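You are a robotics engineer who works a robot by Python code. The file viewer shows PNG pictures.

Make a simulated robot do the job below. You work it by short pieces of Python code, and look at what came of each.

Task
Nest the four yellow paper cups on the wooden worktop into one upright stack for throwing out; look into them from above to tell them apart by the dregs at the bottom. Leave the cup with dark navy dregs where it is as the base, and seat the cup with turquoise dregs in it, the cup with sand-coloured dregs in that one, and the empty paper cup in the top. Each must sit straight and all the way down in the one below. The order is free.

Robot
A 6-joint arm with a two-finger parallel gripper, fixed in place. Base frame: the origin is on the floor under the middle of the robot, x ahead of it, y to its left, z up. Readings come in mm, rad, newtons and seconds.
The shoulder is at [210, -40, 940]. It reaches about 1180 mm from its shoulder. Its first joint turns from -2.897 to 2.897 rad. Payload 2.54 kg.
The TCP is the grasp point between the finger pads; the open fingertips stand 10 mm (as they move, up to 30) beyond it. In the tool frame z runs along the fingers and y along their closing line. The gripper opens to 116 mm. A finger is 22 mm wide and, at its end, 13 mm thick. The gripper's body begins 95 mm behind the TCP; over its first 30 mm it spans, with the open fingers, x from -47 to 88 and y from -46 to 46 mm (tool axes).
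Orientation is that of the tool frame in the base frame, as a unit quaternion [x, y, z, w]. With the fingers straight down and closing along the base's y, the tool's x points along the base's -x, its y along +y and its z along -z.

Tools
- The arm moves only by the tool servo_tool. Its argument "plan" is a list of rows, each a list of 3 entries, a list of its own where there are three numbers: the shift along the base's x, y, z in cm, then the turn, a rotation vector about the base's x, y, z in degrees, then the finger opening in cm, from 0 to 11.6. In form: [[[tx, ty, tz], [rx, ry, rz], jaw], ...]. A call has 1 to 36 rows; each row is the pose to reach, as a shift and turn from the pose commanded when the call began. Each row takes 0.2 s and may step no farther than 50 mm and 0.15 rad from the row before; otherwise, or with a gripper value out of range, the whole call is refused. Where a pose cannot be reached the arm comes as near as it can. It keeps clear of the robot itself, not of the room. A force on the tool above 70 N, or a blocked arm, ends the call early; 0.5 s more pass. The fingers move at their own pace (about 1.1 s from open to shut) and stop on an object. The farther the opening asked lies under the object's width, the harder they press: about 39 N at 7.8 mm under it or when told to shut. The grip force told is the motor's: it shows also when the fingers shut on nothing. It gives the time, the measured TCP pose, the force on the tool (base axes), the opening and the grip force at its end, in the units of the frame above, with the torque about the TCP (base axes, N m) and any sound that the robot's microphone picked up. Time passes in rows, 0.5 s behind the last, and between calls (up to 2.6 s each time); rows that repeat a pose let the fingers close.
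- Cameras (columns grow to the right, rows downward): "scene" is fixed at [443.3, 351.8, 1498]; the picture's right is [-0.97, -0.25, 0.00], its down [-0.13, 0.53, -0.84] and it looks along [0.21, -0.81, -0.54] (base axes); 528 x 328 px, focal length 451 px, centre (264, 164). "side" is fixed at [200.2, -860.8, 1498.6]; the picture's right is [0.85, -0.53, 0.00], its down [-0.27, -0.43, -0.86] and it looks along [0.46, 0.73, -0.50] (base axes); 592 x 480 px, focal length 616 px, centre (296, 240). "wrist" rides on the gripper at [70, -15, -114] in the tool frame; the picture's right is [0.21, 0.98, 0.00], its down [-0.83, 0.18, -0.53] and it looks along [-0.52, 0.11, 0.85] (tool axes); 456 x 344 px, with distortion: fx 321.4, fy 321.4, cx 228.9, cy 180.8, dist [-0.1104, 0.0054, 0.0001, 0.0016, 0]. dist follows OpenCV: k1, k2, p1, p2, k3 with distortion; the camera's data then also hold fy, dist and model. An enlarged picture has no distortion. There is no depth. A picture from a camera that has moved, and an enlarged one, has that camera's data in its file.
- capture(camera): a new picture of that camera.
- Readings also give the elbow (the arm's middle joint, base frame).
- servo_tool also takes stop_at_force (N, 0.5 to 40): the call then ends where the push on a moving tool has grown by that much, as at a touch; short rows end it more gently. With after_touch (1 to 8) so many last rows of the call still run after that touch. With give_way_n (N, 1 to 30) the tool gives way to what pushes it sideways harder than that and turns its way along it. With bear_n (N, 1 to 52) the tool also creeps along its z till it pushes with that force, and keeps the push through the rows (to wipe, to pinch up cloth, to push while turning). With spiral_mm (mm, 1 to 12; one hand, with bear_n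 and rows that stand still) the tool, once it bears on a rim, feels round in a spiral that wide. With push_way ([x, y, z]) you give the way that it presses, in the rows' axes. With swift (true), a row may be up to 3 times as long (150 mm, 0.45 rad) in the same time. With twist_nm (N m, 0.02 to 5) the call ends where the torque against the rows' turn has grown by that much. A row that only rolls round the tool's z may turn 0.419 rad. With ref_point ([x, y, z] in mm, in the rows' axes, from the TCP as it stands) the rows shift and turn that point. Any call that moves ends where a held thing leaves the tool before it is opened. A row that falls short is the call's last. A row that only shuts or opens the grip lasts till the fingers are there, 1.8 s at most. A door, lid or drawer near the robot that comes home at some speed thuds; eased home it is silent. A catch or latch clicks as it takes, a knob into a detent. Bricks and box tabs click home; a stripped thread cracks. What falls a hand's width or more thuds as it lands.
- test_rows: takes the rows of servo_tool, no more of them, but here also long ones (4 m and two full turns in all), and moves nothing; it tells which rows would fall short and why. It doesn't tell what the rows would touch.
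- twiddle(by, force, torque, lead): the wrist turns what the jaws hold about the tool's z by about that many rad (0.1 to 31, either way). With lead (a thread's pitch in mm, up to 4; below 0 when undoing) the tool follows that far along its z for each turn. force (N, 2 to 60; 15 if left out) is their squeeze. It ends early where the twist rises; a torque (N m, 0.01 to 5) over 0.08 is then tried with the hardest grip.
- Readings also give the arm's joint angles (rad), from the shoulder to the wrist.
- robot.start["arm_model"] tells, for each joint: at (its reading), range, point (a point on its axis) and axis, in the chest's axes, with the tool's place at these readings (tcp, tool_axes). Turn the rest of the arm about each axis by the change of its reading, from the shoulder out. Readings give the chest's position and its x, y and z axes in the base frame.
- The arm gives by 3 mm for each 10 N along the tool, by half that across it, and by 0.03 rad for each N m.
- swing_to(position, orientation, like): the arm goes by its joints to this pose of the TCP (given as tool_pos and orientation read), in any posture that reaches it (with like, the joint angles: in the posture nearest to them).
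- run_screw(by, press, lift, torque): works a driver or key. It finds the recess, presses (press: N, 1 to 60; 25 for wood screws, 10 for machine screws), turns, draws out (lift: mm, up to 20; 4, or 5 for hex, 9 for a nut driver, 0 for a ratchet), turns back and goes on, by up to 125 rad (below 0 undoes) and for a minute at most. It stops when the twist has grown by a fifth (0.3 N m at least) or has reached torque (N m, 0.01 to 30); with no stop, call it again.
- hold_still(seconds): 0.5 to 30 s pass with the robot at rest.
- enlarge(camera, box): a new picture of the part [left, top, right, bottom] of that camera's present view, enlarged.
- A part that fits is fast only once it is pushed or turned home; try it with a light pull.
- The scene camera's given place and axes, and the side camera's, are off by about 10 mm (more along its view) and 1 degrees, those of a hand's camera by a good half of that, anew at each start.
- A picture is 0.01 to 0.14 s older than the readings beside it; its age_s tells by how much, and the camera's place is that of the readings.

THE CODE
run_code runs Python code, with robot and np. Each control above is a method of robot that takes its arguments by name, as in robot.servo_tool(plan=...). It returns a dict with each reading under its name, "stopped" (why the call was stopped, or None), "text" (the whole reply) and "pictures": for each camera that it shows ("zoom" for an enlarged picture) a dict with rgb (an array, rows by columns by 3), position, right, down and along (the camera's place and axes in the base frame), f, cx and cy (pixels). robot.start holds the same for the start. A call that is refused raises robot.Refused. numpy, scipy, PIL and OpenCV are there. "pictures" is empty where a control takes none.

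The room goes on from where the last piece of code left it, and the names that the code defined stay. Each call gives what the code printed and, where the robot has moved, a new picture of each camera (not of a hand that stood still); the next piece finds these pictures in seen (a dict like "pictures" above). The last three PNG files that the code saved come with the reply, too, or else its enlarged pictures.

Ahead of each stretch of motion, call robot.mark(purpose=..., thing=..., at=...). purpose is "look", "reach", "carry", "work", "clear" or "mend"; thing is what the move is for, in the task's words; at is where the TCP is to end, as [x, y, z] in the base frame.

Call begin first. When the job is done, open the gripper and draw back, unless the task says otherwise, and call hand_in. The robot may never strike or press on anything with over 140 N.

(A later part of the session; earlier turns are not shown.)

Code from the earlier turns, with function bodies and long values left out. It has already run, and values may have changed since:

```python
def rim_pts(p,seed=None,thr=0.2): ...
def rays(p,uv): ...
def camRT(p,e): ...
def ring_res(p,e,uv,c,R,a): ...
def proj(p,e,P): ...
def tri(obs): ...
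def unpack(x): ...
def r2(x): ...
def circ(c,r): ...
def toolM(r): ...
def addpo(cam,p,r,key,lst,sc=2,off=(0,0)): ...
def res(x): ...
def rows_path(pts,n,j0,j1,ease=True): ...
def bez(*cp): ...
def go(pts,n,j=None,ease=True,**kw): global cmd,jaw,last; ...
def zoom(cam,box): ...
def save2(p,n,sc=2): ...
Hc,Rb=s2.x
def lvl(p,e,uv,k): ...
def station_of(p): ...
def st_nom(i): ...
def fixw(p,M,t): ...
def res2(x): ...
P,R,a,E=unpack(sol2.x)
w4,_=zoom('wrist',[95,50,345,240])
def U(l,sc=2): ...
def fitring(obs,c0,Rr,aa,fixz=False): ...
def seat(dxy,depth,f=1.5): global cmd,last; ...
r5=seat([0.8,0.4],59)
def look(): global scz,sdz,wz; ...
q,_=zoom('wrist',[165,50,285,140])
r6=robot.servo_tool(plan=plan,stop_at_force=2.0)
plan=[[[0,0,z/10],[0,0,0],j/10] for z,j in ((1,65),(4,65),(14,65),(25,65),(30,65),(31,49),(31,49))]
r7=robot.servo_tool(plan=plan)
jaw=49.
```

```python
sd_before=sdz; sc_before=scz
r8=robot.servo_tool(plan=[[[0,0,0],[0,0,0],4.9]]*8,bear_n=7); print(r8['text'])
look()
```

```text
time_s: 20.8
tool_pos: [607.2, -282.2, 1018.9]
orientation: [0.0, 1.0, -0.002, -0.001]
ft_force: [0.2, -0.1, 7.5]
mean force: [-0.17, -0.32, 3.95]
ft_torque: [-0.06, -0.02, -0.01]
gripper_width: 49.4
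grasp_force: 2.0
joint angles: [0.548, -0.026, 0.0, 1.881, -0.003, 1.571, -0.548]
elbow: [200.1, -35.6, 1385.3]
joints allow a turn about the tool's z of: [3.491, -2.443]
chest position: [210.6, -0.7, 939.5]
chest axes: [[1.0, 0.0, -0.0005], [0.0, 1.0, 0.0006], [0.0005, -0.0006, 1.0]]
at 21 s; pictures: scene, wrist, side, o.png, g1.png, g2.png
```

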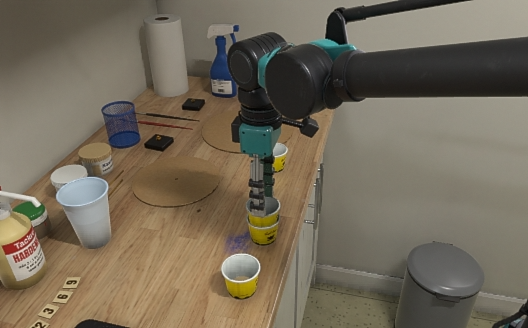

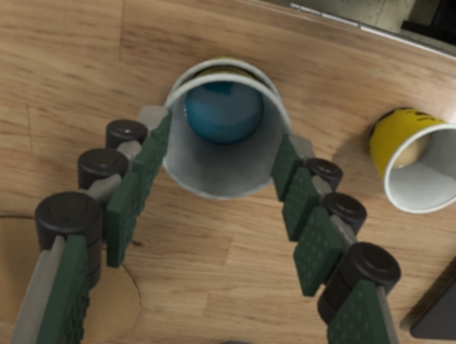

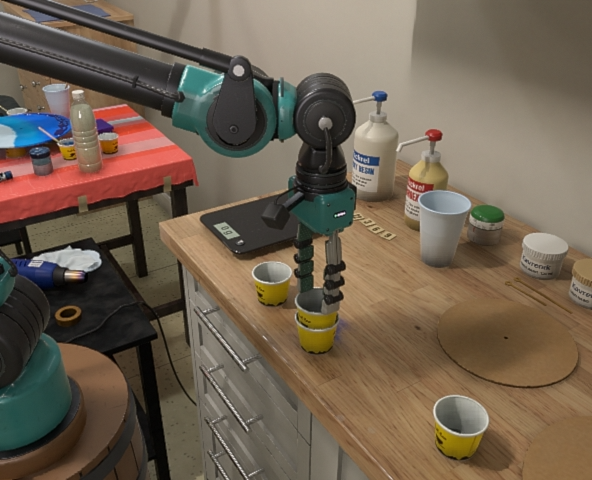

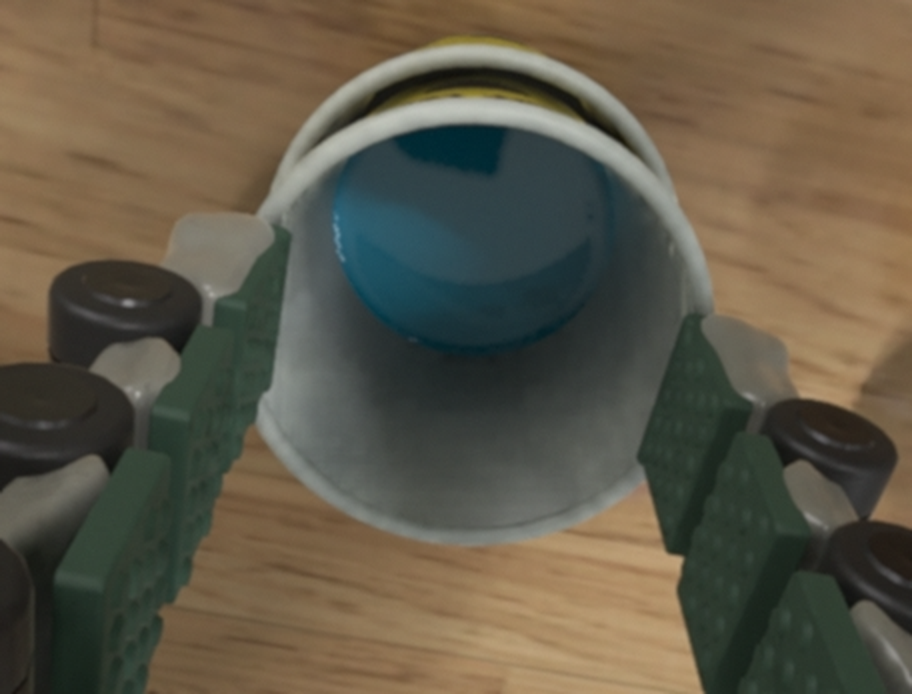

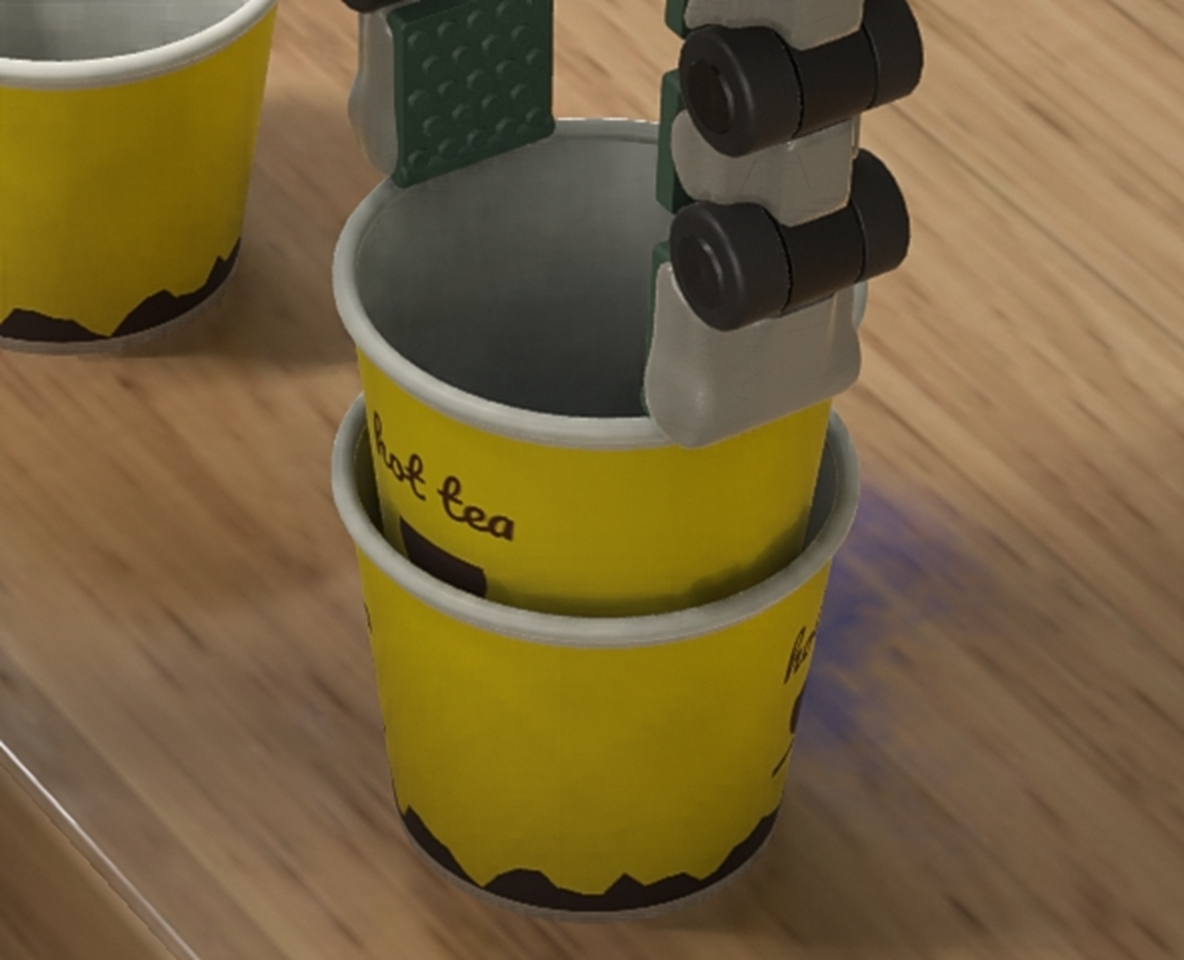

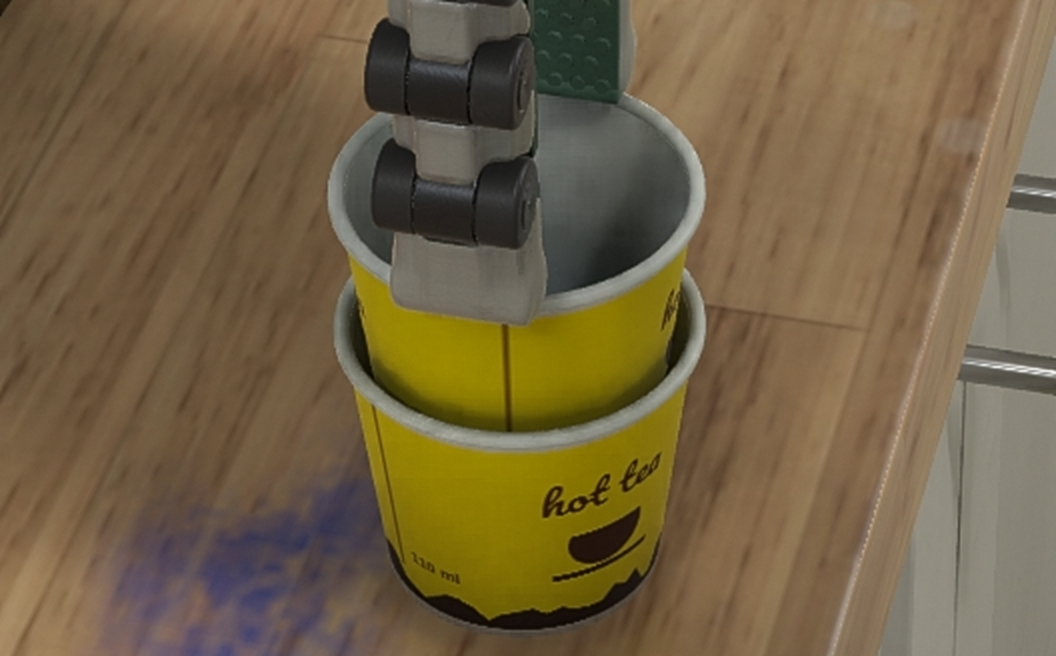

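```python
cmd=np.array([606.6,-282.8,1017.5])
tgt=np.array([610.3,-150.6,979.])
robot.mark(purpose='reach',thing='cup with sand-coloured dregs',at=list(tgt))
path=bez(cmd,cmd+[0,0,30],cmd+[0,30,35],tgt+[0,0,75],tgt+[0,0,55],tgt)
print(path[::8])
r9=go(path,11,76)
wz,_=zoom('wrist',[95,50,345,240]); save2(wz,'o.png',2)
print(fitring([('wrist',wz,rim_pts(wz,(228,250),0.2))],P['S'],R,a))
sdz,_=zoom('side',[225,225,375,347]); save2(sdz,'g1.png',2)
```

```text
[[ 606.6   -282.8   1017.5  ]
 [ 606.633 -279.394 1030.329]
 [ 606.822 -268.643 1039.094]
 [ 607.222 -251.229 1044.456]
 [ 607.807 -229.308 1046.693]
 [ 608.494 -205.878 1045.749]
 [ 609.174 -184.15  1041.299]
 [ 609.739 -166.916 1032.798]
 [ 610.113 -155.92  1019.54 ]
 [ 610.278 -151.228 1000.714]]
time_s: 23.6
tool_pos: [609.9, -149.7, 975.4]
orientation: [0.0, 1.0, -0.001, -0.001]
ft_force: [0.1, 0.6, 0.1]
ft_torque: [0.0, -0.04, 0.01]
gripper_width: 75.8
grasp_force: 0.0
 stopped: None | cmd [ 610.3 -150.6  979. ]
(array([ 610.522, -150.616,  960.756]), np.float64(0.09496289441315721))
at 24 s; pictures: scene, wrist, side, o.png, g1.png
```

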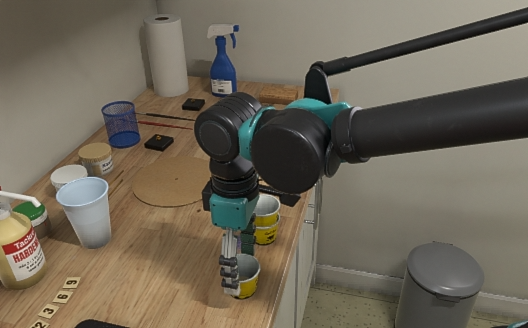

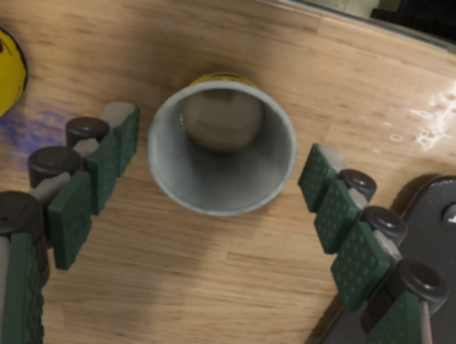

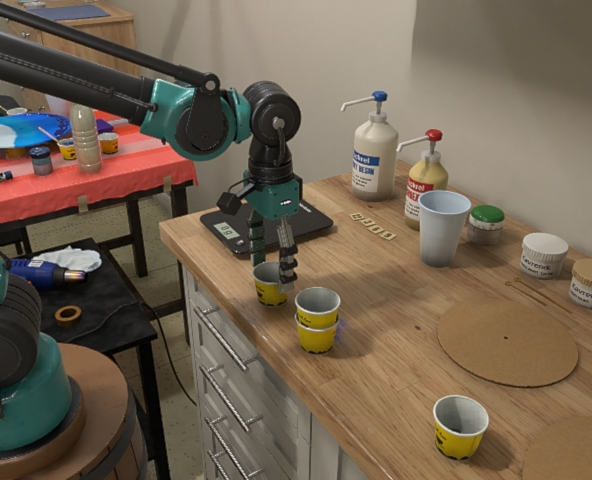

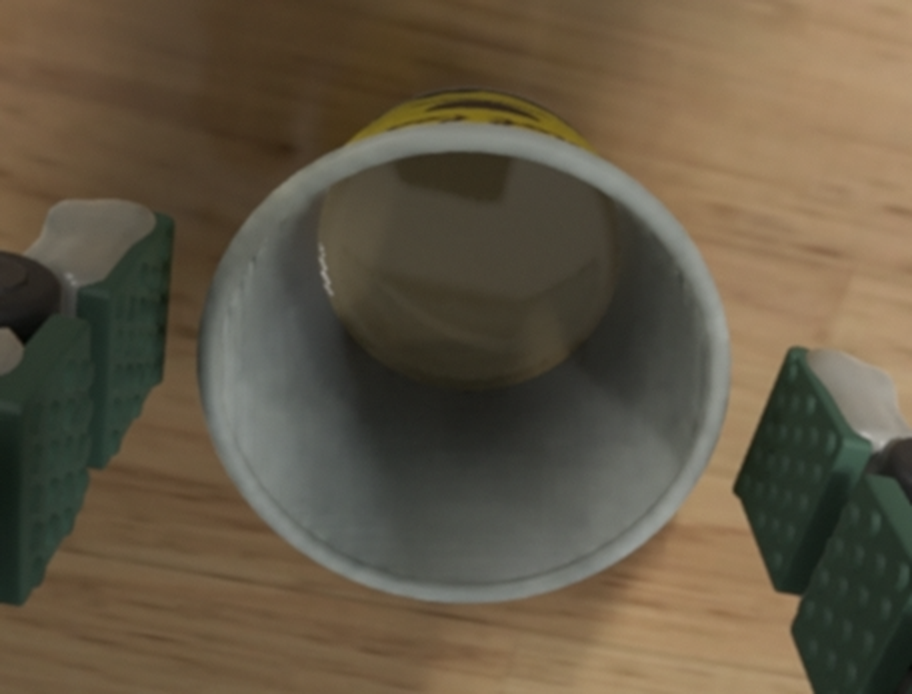

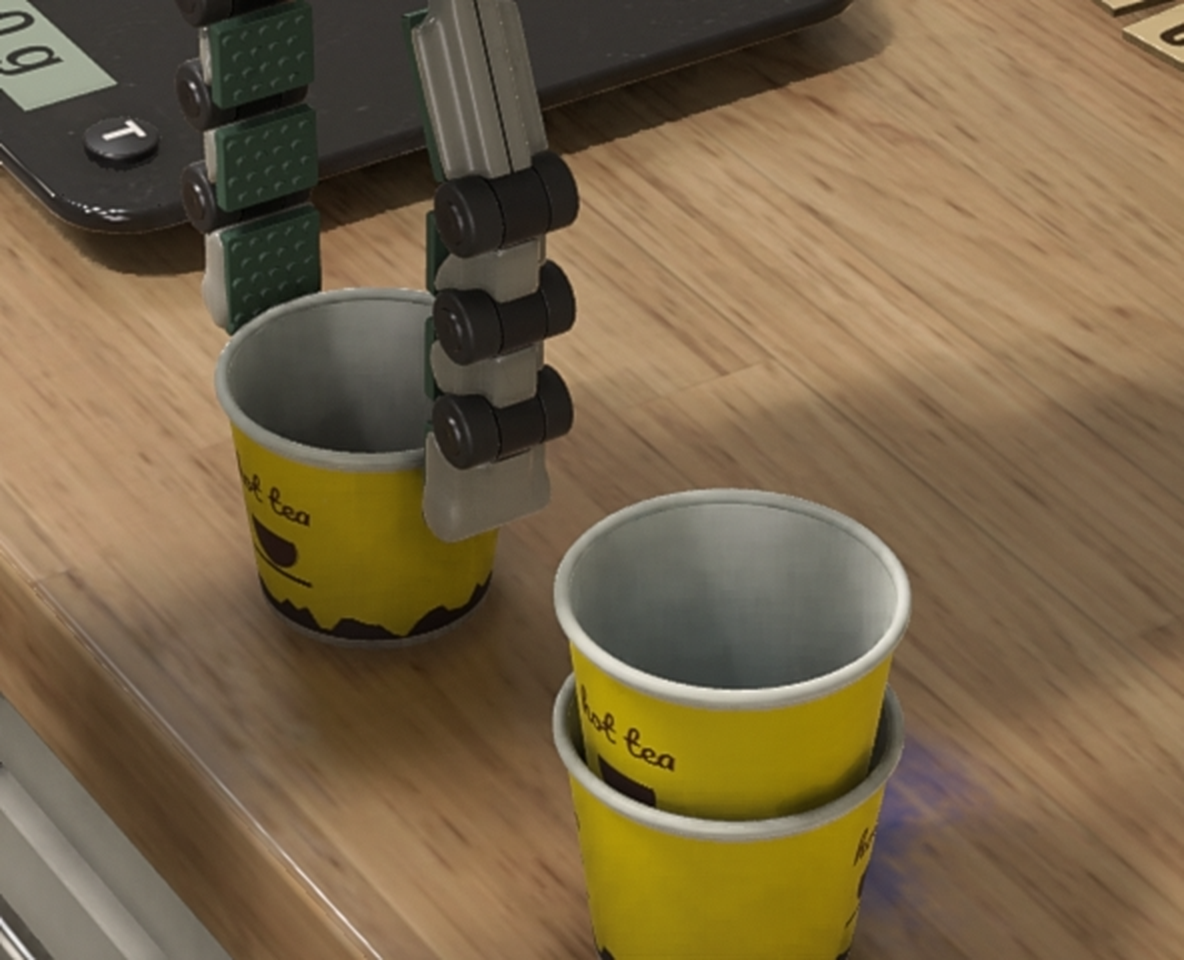

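```python
cmd=np.array([610.3,-150.3,975.4])
st,_=zoom('side',[267,268,367,348]); cT=rim_pts(st,(310,160),0.2)
print(fitring([('side',st,cT[(cT[:,1]<215)])],np.array([606,-283,989.]),R,a,True))
r10=go([cmd,cmd+[0,0,1e-6]],1,56)
wz,_=zoom('wrist',[95,50,345,240]); save2(wz,'o.png',2); wS0=wz
```

```text
(array([ 606.977, -282.613,  989.   ]), np.float64(0.0765490509647527))
time_s: 24.6
tool_pos: [609.0, -150.9, 978.2]
orientation: [0.001, 1.0, -0.002, -0.002]
ft_force: [-0.1, 1.0, 1.6]
mean force: [-0.15, 0.09, 0.55]
ft_torque: [0.03, 0.0, -0.04]
gripper_width: 56.2
grasp_force: 1.5
 stopped: None | cmd [ 610.3 -150.3  975.4]
at 25 s; pictures: scene, wrist, side, o.png
```

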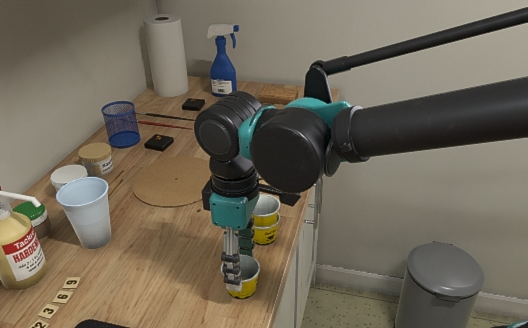

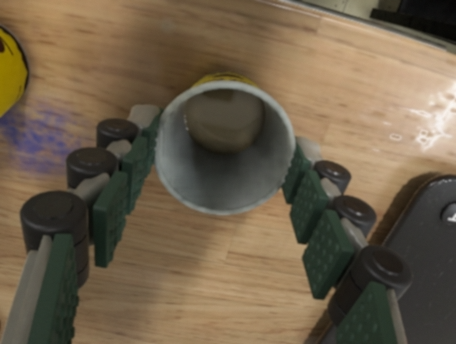

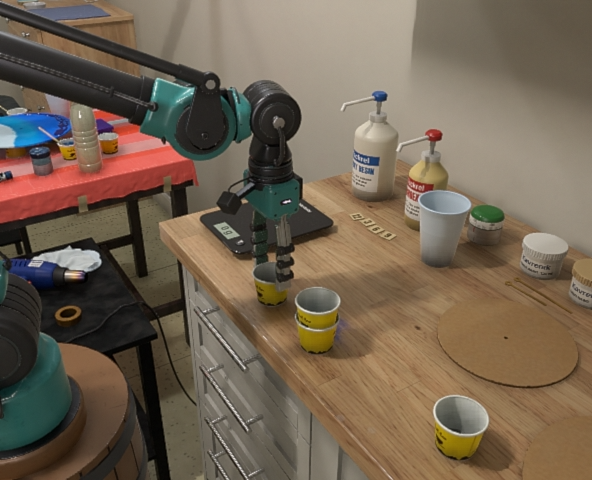

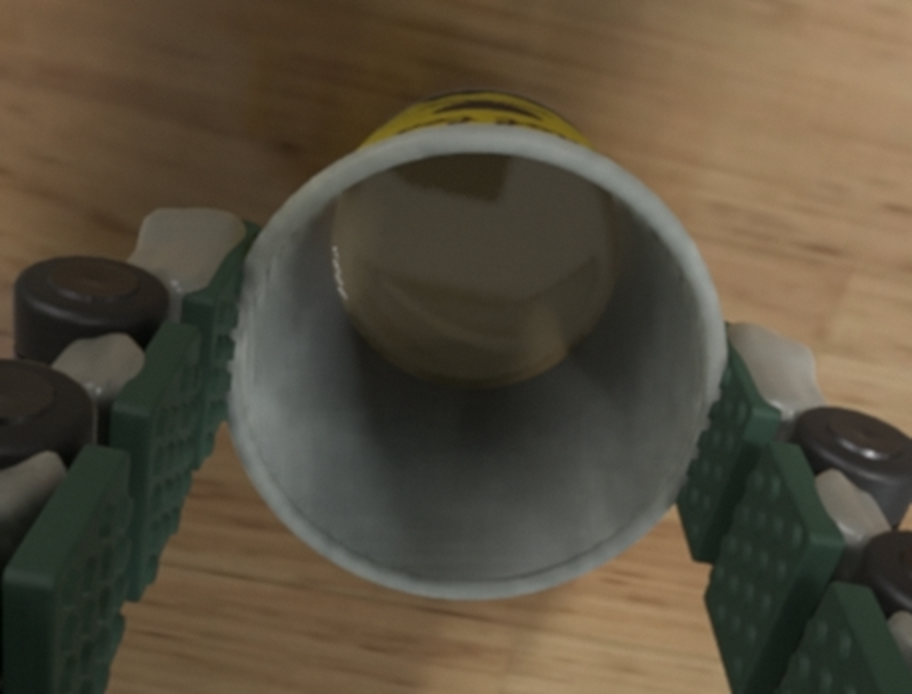

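```python
cmd=np.array([610.3,-150.4,977.])
tgt=np.array([606.8,-283.0,1066.])
robot.mark(purpose='carry',thing='cup with sand-coloured dregs',at=[606.8,-283,1033.5])
path=bez(cmd,cmd+[0,0,80],cmd+[0,0,125],tgt+[0,20,35],tgt+[0,0,22],tgt); print(path[::8]-cmd)
r11=go(path,13)
wz,_=zoom('wrist',[95,50,345,240]); save2(wz,'o.png',2)
sdz,_=zoom('side',[245,235,395,357]); save2(sdz,'g1.png',2)
scz,_=zoom('scene',[185,155,340,251]); save2(scz,'g2.png',2)
```

```text
[[   0.       0.       0.   ]
 [  -0.031   -1.009   36.826]
 [  -0.21    -6.884   66.095]
 [  -0.588  -19.577   87.852]
 [  -1.142  -38.553  102.516]
 [  -1.792  -61.546  110.783]
 [  -2.435  -85.329  113.526]
 [  -2.97  -106.465  111.702]
 [  -3.323 -122.078  106.253]
 [  -3.479 -130.607   98.01 ]]
time_s: 27.5
tool_pos: [606.1, -283.4, 1066.1]
orientation: [0.001, 1.0, -0.001, -0.001]
ft_force: [-0.4, -0.1, 0.4]
ft_torque: [0.0, 0.02, -0.03]
gripper_width: 56.2
grasp_force: 1.1
 stopped: None | cmd [ 606.8 -283.  1066. ]
at 28 s; pictures: scene, wrist, side, o.png, g1.png, g2.png
```

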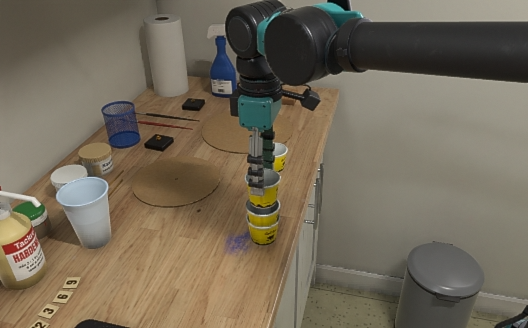

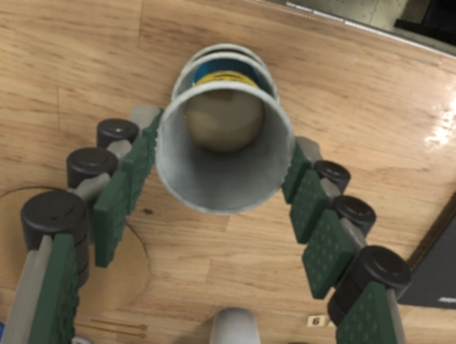

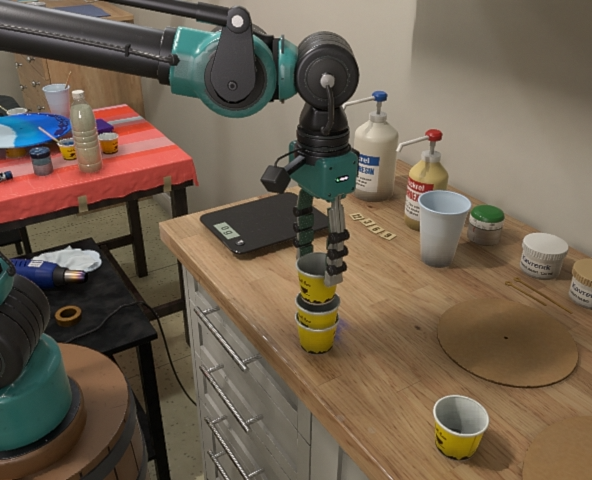

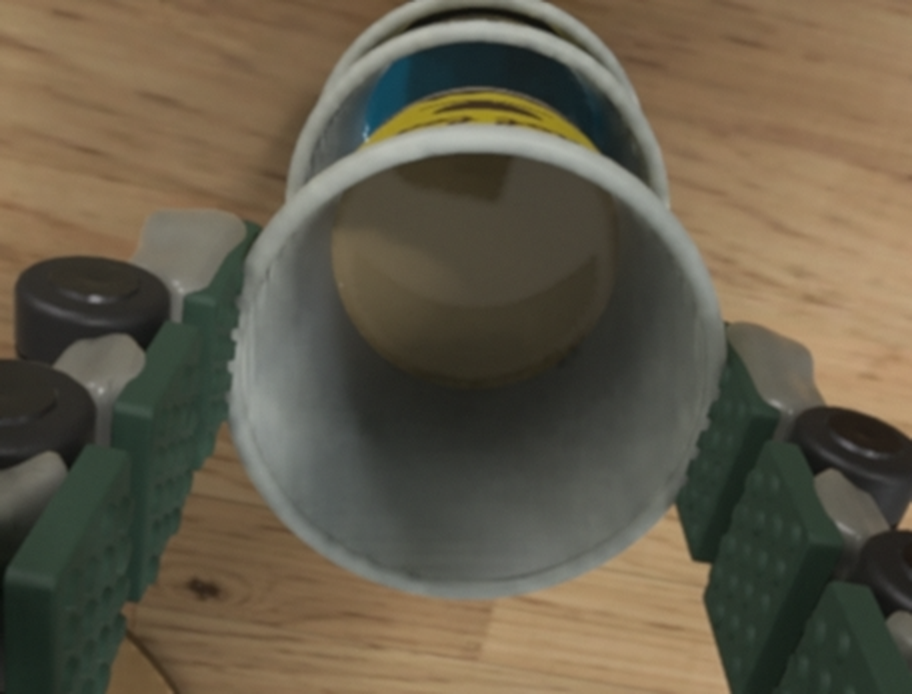

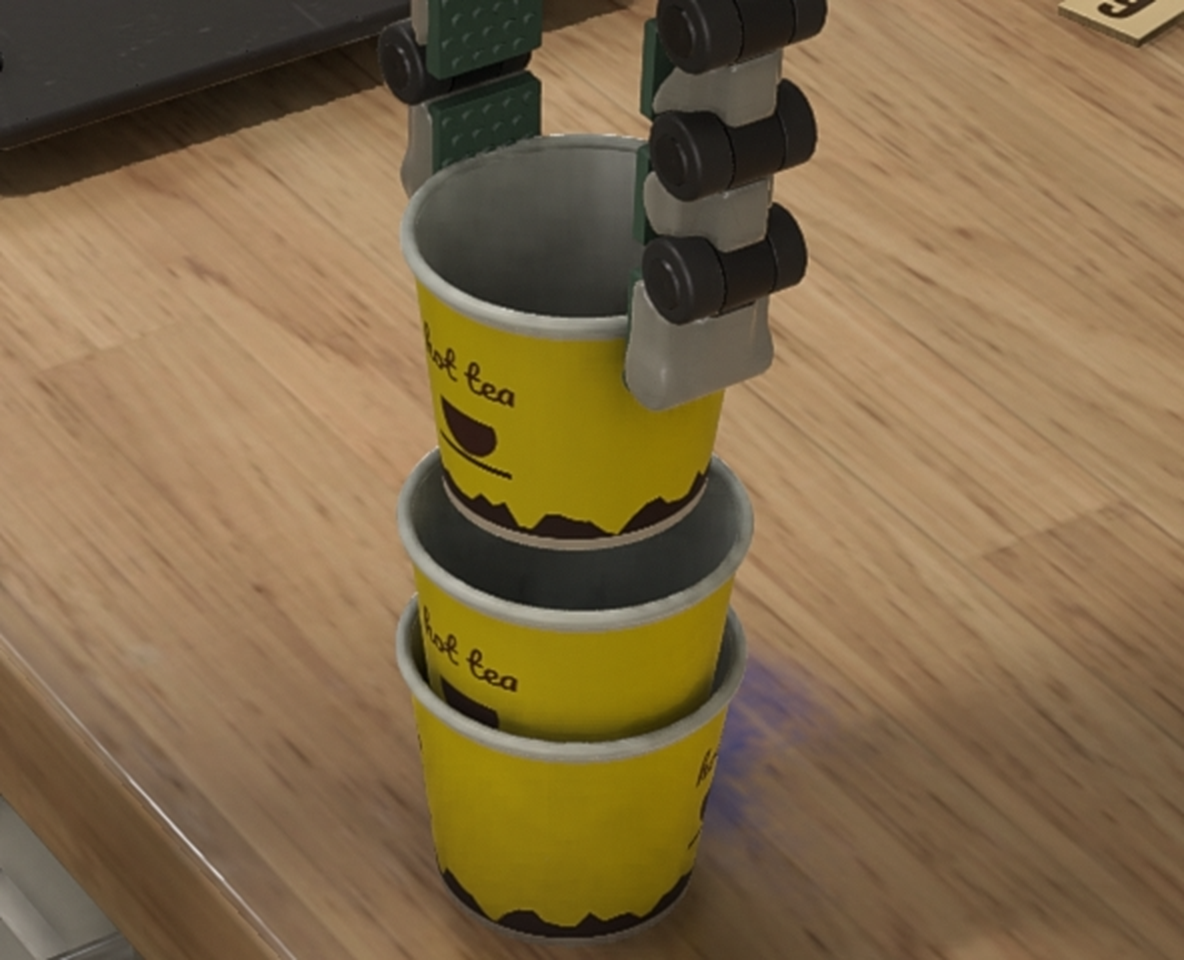

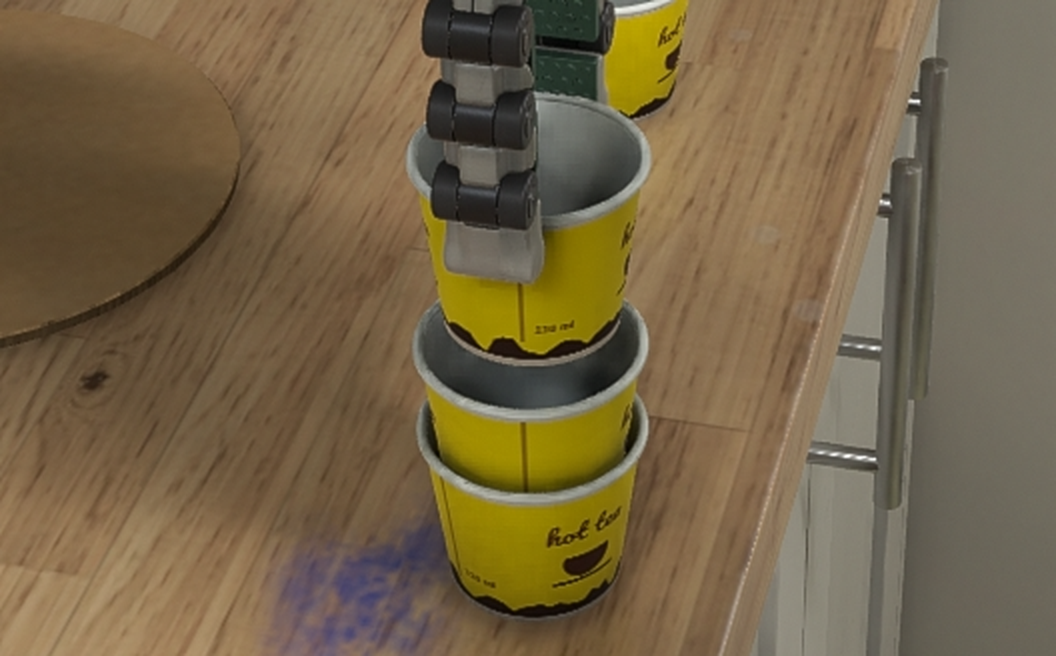

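```python
hb=fitring([('side',sdz,U([(575,551),(510,540),(462,515),(444,490),(640,540),(692,510)])),('scene',scz,U([(532,366),(485,359),(450,335),(585,356),(615,331)]))],np.array([605,-284,999.]),Rb,0)
tr=fitring([('side',sdz,U([(397,512),(754,518),(575,631),(470,611),(680,609),(415,466),(735,466)])),('scene',scz,U([(413,345),(650,342),(535,423),(465,409),(605,405)]))],np.array([605,-284,989.]),R,a)
print(hb,tr)
r12=seat(np.clip(tr[0][:2]-hb[0][:2],-1,1),37)
def look():
    global wz,sdz,scz
    wz,_=zoom('wrist',[95,40,345,230]); save2(wz,'o.png',2)
    sdz,_=zoom('side',[245,235,395,357]); save2(sdz,'g1.png',2)
    scz,_=zoom('scene',[185,155,340,251]); save2(scz,'g2.png',2)
look()
```

```text
(array([ 606.197, -283.048,  999.86 ]), np.float64(0.21709124298190932)) (array([ 606.87 , -282.657,  988.352]), np.float64(0.4274219014268418))
time_s: 30.3
tool_pos: [608.4, -281.8, 1030.9]
orientation: [0.001, 1.0, -0.002, -0.002]
ft_force: [-0.3, -0.1, 0.3]
ft_torque: [-0.01, 0.0, 0.02]
gripper_width: 56.2
grasp_force: 0.8
joint angles: [0.545, -0.033, 0.0, 1.848, -0.003, 1.571, -0.545]
elbow: [196.5, -35.7, 1387.0]
joints allow a turn about the tool's z of: [3.491, -2.443]
chest position: [210.7, -0.9, 939.5]
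chest axes: [[1.0, 0.0, -0.0006], [0.0, 1.0, 0.0007], [0.0006, -0.0007, 1.0]]
stopped in row 13: the held thing left the tool; the commanded pose is now the measured one stopped in row 13: the held thing left the tool; the commanded pose is now the measured one
at 30 s; pictures: scene, wrist, side, o.png, g1.png, g2.png
```

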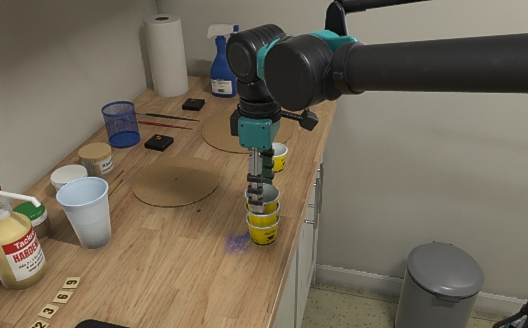

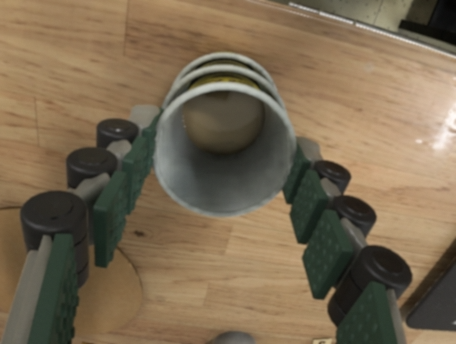

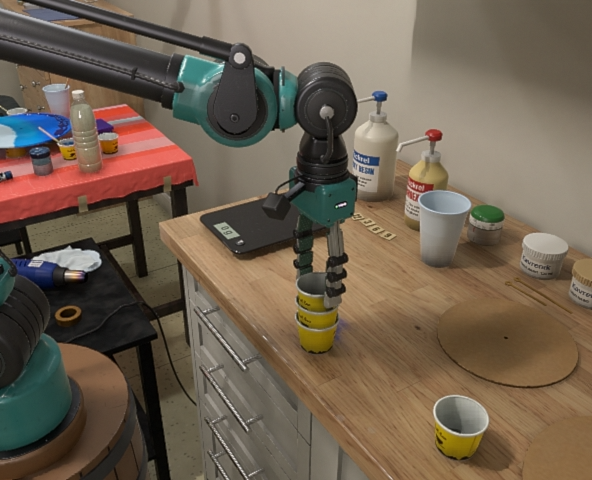

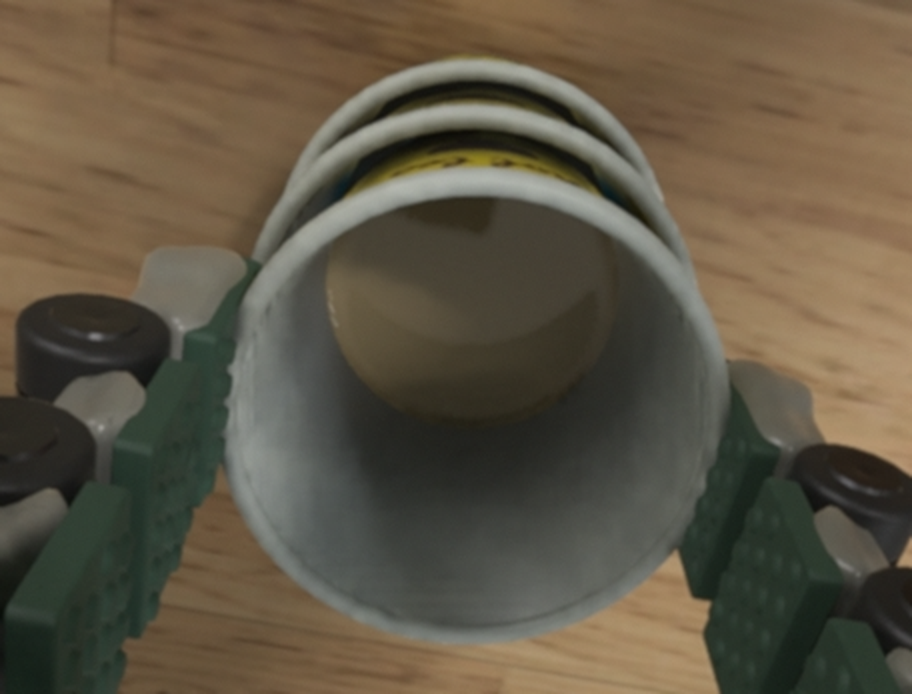

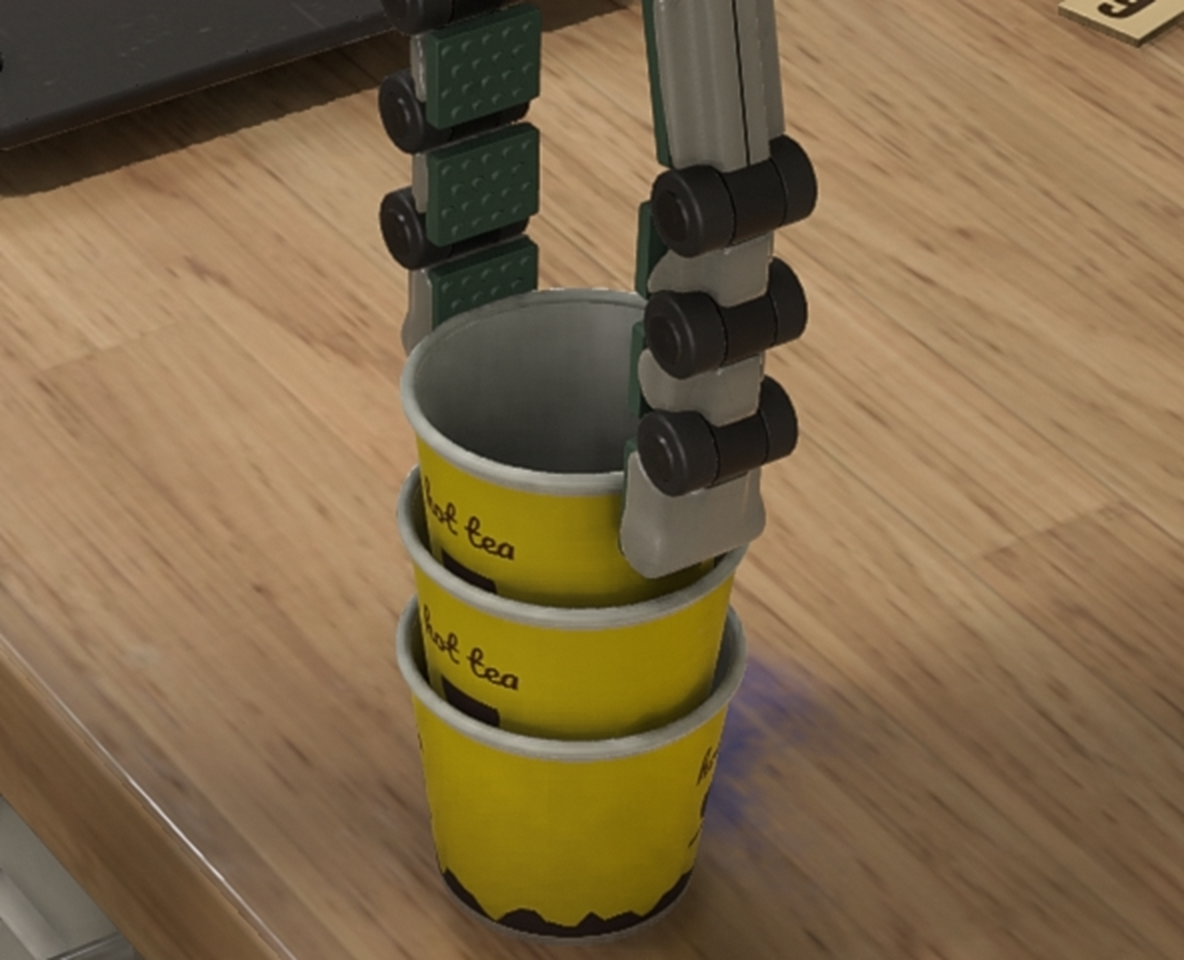

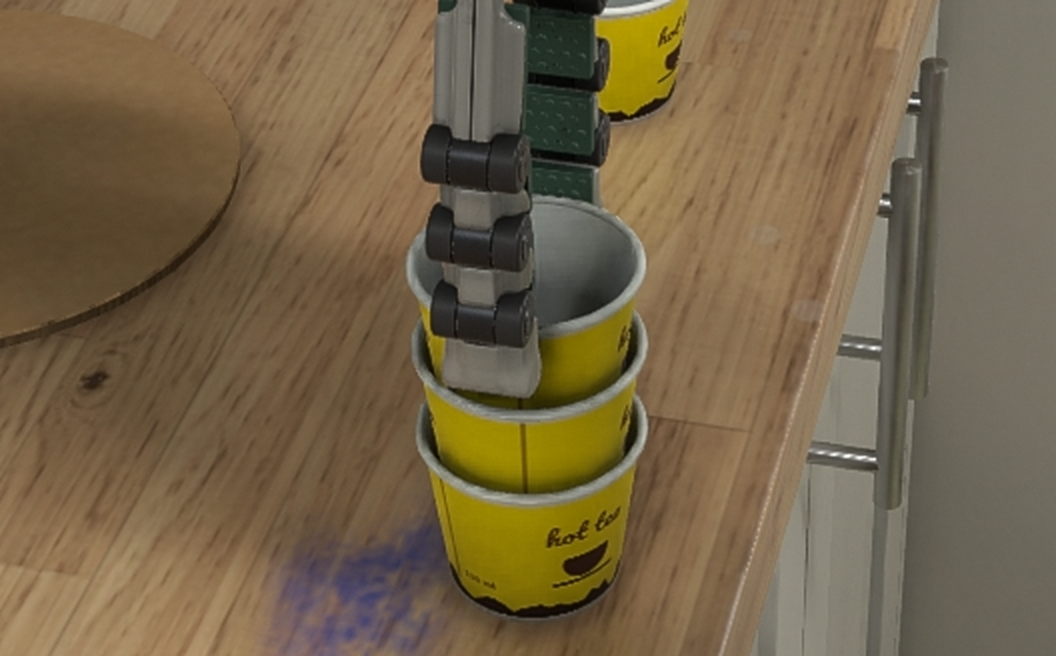

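```python
hr=fitring([('side',sdz,U([(400,390),(420,442),(480,479),(580,498),(580,288),(630,292),(420,341)])),('scene',scz,U([(406,262),(647,262),(610,212),(560,196),(420,230),(590,326),(422,299),(632,297)]))],np.array([605,-284,1017.]),R,a)
print(hr)
assert hr[0][2]-tr[0][2]<29.5
cmd=np.array([608.0,-282.2,1030.9])
robot.mark(purpose='clear',thing='cup with sand-coloured dregs',at=list(cmd))
go([cmd,cmd+[0,0,1e-6]],1,76)
tgt=np.array([644.5,-526.0,977.5])
robot.mark(purpose='reach',thing='empty paper cup',at=list(tgt))
path=bez(cmd,cmd+[0,0,50],cmd+[0,-5,80],tgt+[0,0,115],tgt+[0,0,70],tgt); print(path[::8])
r13=go(path,14,76)
wz,_=zoom('wrist',[95,50,345,240]); save2(wz,'o.png',2)
print(fitring([('wrist',wz,rim_pts(wz,(228,250),0.2))],P['E'],R,a), wz['position'])
sdz,_=zoom('side',[245,235,395,357]); save2(sdz,'g1.png',2)
scz,_=zoom('scene',[185,155,340,251]); save2(scz,'g2.png',2)
```

```text
(array([ 607.518, -282.55 , 1015.649]), np.float64(0.26946877624874777))
time_s: 31.0
tool_pos: [608.9, -281.6, 1030.6]
orientation: [0.001, 1.0, -0.001, -0.002]
ft_force: [0.2, -0.4, -0.6]
mean force: [0.23, -0.07, 0.28]
ft_torque: [0.0, 0.05, 0.01]
gripper_width: 76.2
grasp_force: 0.1
 stopped: None | cmd [ 608.  -282.2 1030.9]
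[[ 608.    -282.2   1030.9  ]
 [ 608.324 -284.735 1053.896]
 [ 610.186 -297.84  1071.368]
 [ 614.137 -324.75  1082.384]
 [ 619.907 -363.461 1086.465]
 [ 626.683 -408.535 1083.497]
 [ 633.389 -452.902 1073.64 ]
 [ 638.968 -489.67  1057.235]
 [ 642.659 -513.928 1034.719]
 [ 644.279 -524.55  1006.533]]
time_s: 34.4
tool_pos: [644.4, -526.3, 977.0]
orientation: [0.001, 1.0, -0.001, -0.002]
ft_force: [-0.4, 0.4, 0.0]
ft_torque: [0.01, -0.02, 0.05]
gripper_width: 76.2
grasp_force: 0.1
 stopped: None | cmd [ 644.5 -526.   977.5]
(array([ 645.49 , -525.191,  960.552]), np.float64(0.11048131434482862)) [ 575.3 -540.  1091.9]
at 34 s; pictures: scene, wrist, side, o.png, g1.png, g2.png
```

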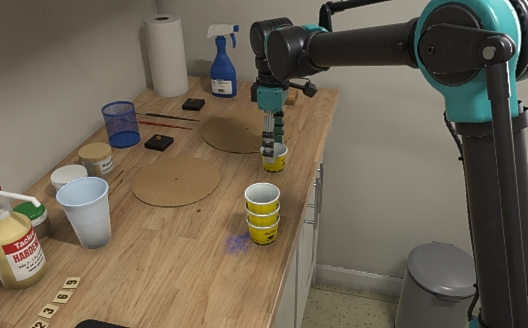

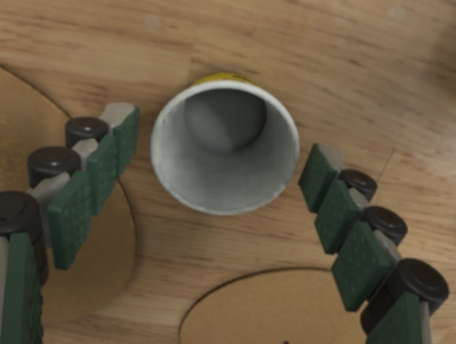

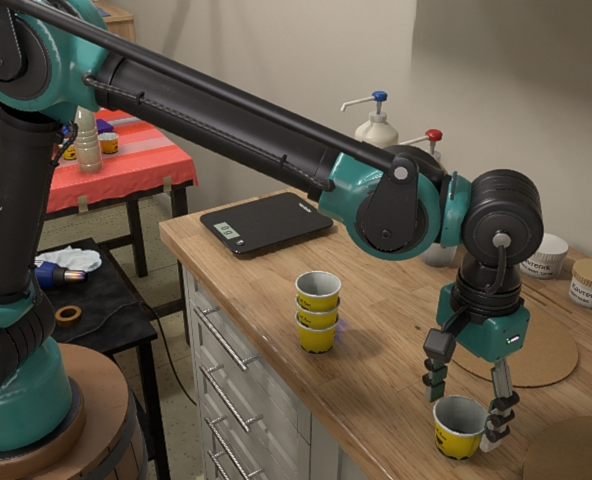

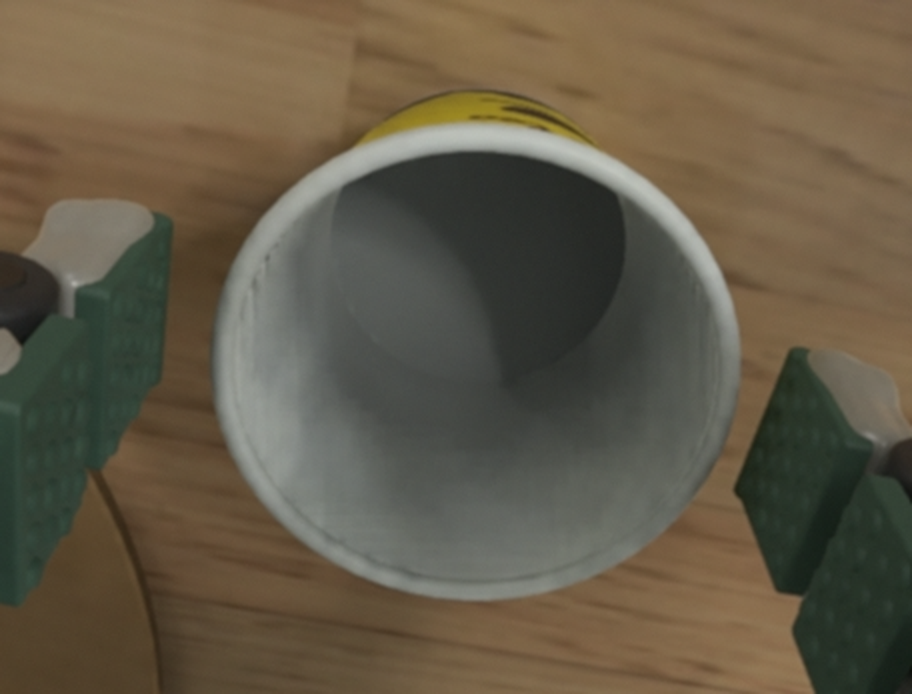

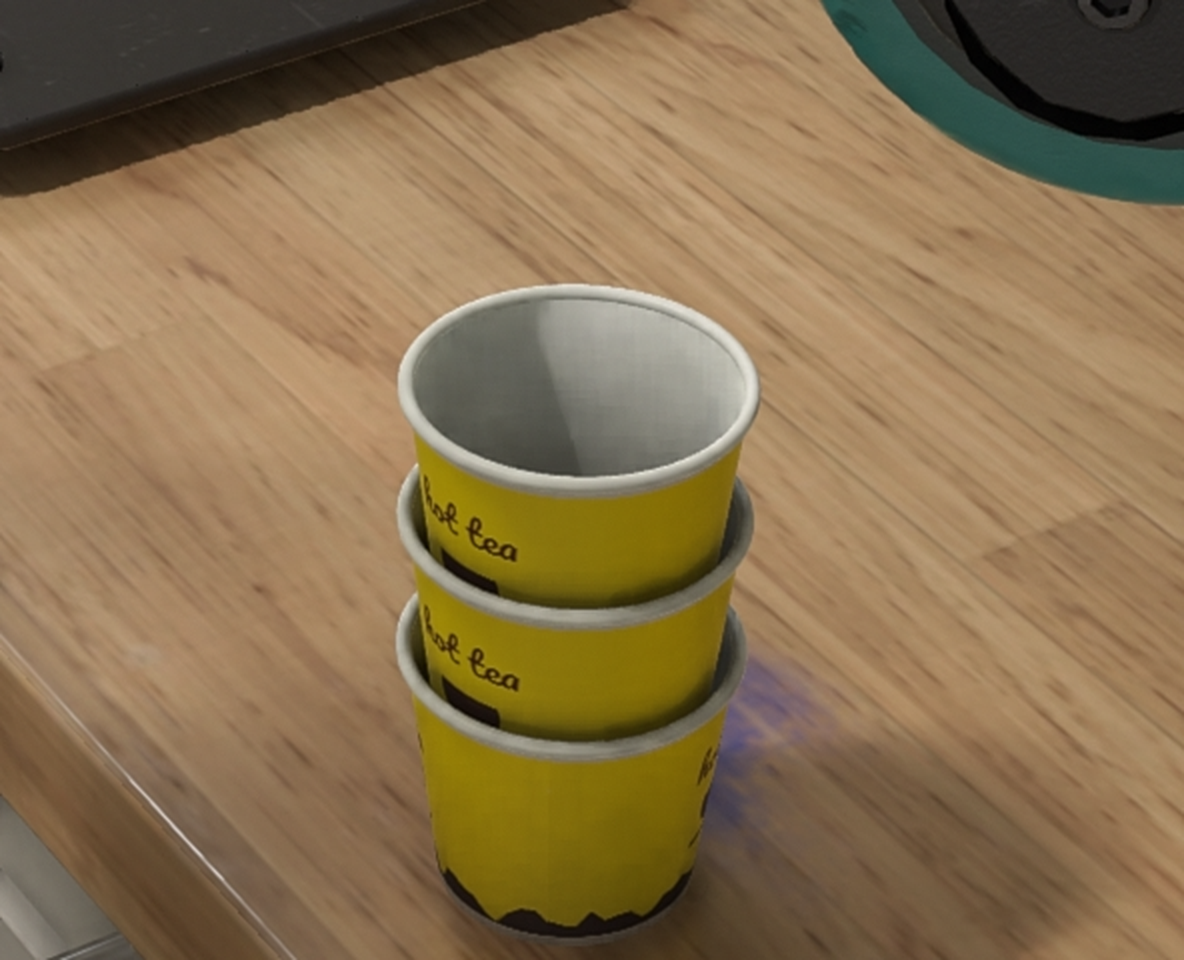

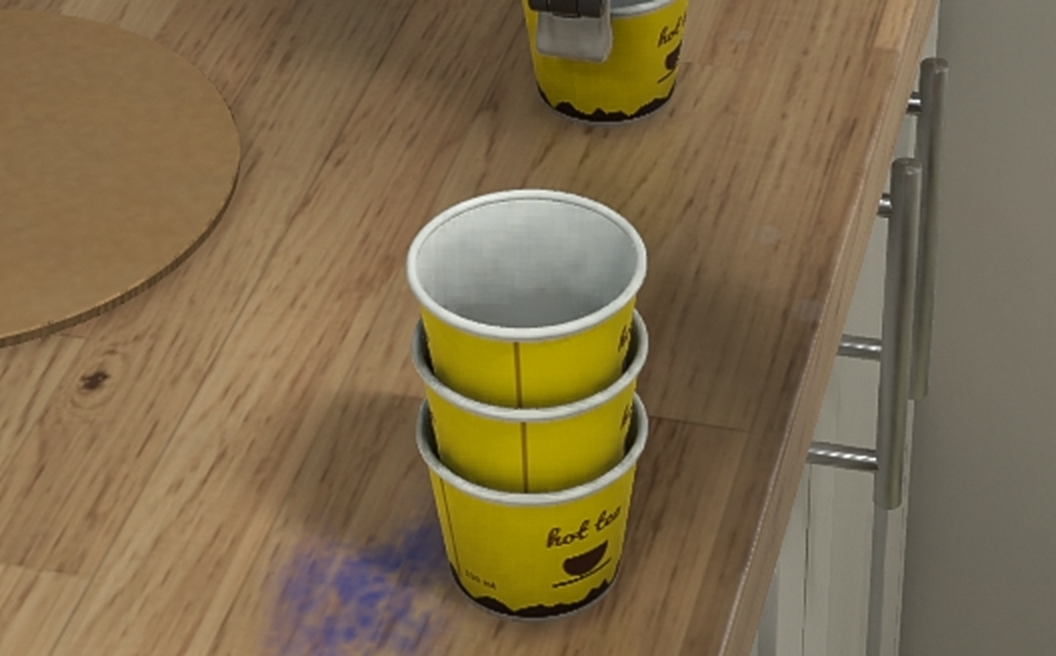

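```python
Sr=fitring([('side',sdz,rim_pts(sdz,(310,190))),('scene',scz,rim_pts(scz,(263,125)))],np.array([607,-283,1016.]),R,a); print(Sr)
r14=go([cmd,cmd+[0,0,1e-6]],1,56)
assert r14['grasp_force']>0.7
tgt=cmd+[607.3-644.5,-282.6+525.5,116]
robot.mark(purpose='carry',thing='empty paper cup',at=[607.3,-282.6,1060])
path=bez(cmd,cmd+[0,0,80],cmd+[0,10,140],tgt+[5,-40,40],tgt+[0,0,25],tgt); print(path[::8]-cmd)
r15=go(path,16)
wz,_=zoom('wrist',[95,30,345,220]); save2(wz,'o.png',2)
sdz,_=zoom('side',[235,222,402,357]); save2(sdz,'g1.png',2)
scz,_=zoom('scene',[180,147,345,250]); save2(scz,'g2.png',2)
```

```text
(array([ 607.366, -282.02 , 1016.479]), np.float64(0.2779051236975096))
time_s: 35.3
tool_pos: [644.0, -526.5, 977.5]
orientation: [0.001, 1.0, -0.001, -0.002]
ft_force: [-0.9, -0.2, 0.7]
mean force: [0.08, 0.14, 0.01]
ft_torque: [-0.03, 0.0, -0.05]
gripper_width: 56.4
grasp_force: 2.1
 stopped: None | cmd [ 644.5 -526.   977.5]
[[  0.      0.      0.   ]
 [ -0.288   2.564  38.225]
 [ -1.963  14.513  71.116]
 [ -5.575  38.52   97.832]
 [-10.959  73.286 117.924]
 [-17.46  114.762 131.298]
 [-24.149 157.376 138.182]
 [-30.053 195.25  139.082]
 [-34.365 223.431 134.751]
 [-36.677 239.107 126.147]]
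time_s: 38.9
tool_pos: [606.7, -283.6, 1092.7]
orientation: [0.001, 1.0, -0.001, -0.002]
ft_force: [0.4, 0.7, 0.0]
ft_torque: [0.02, 0.02, -0.01]
gripper_width: 56.4
grasp_force: 0.8
 stopped: None | cmd [ 607.3 -283.1 1093.5]
at 39 s; pictures: scene, wrist, side, o.png, g1.png, g2.png
```

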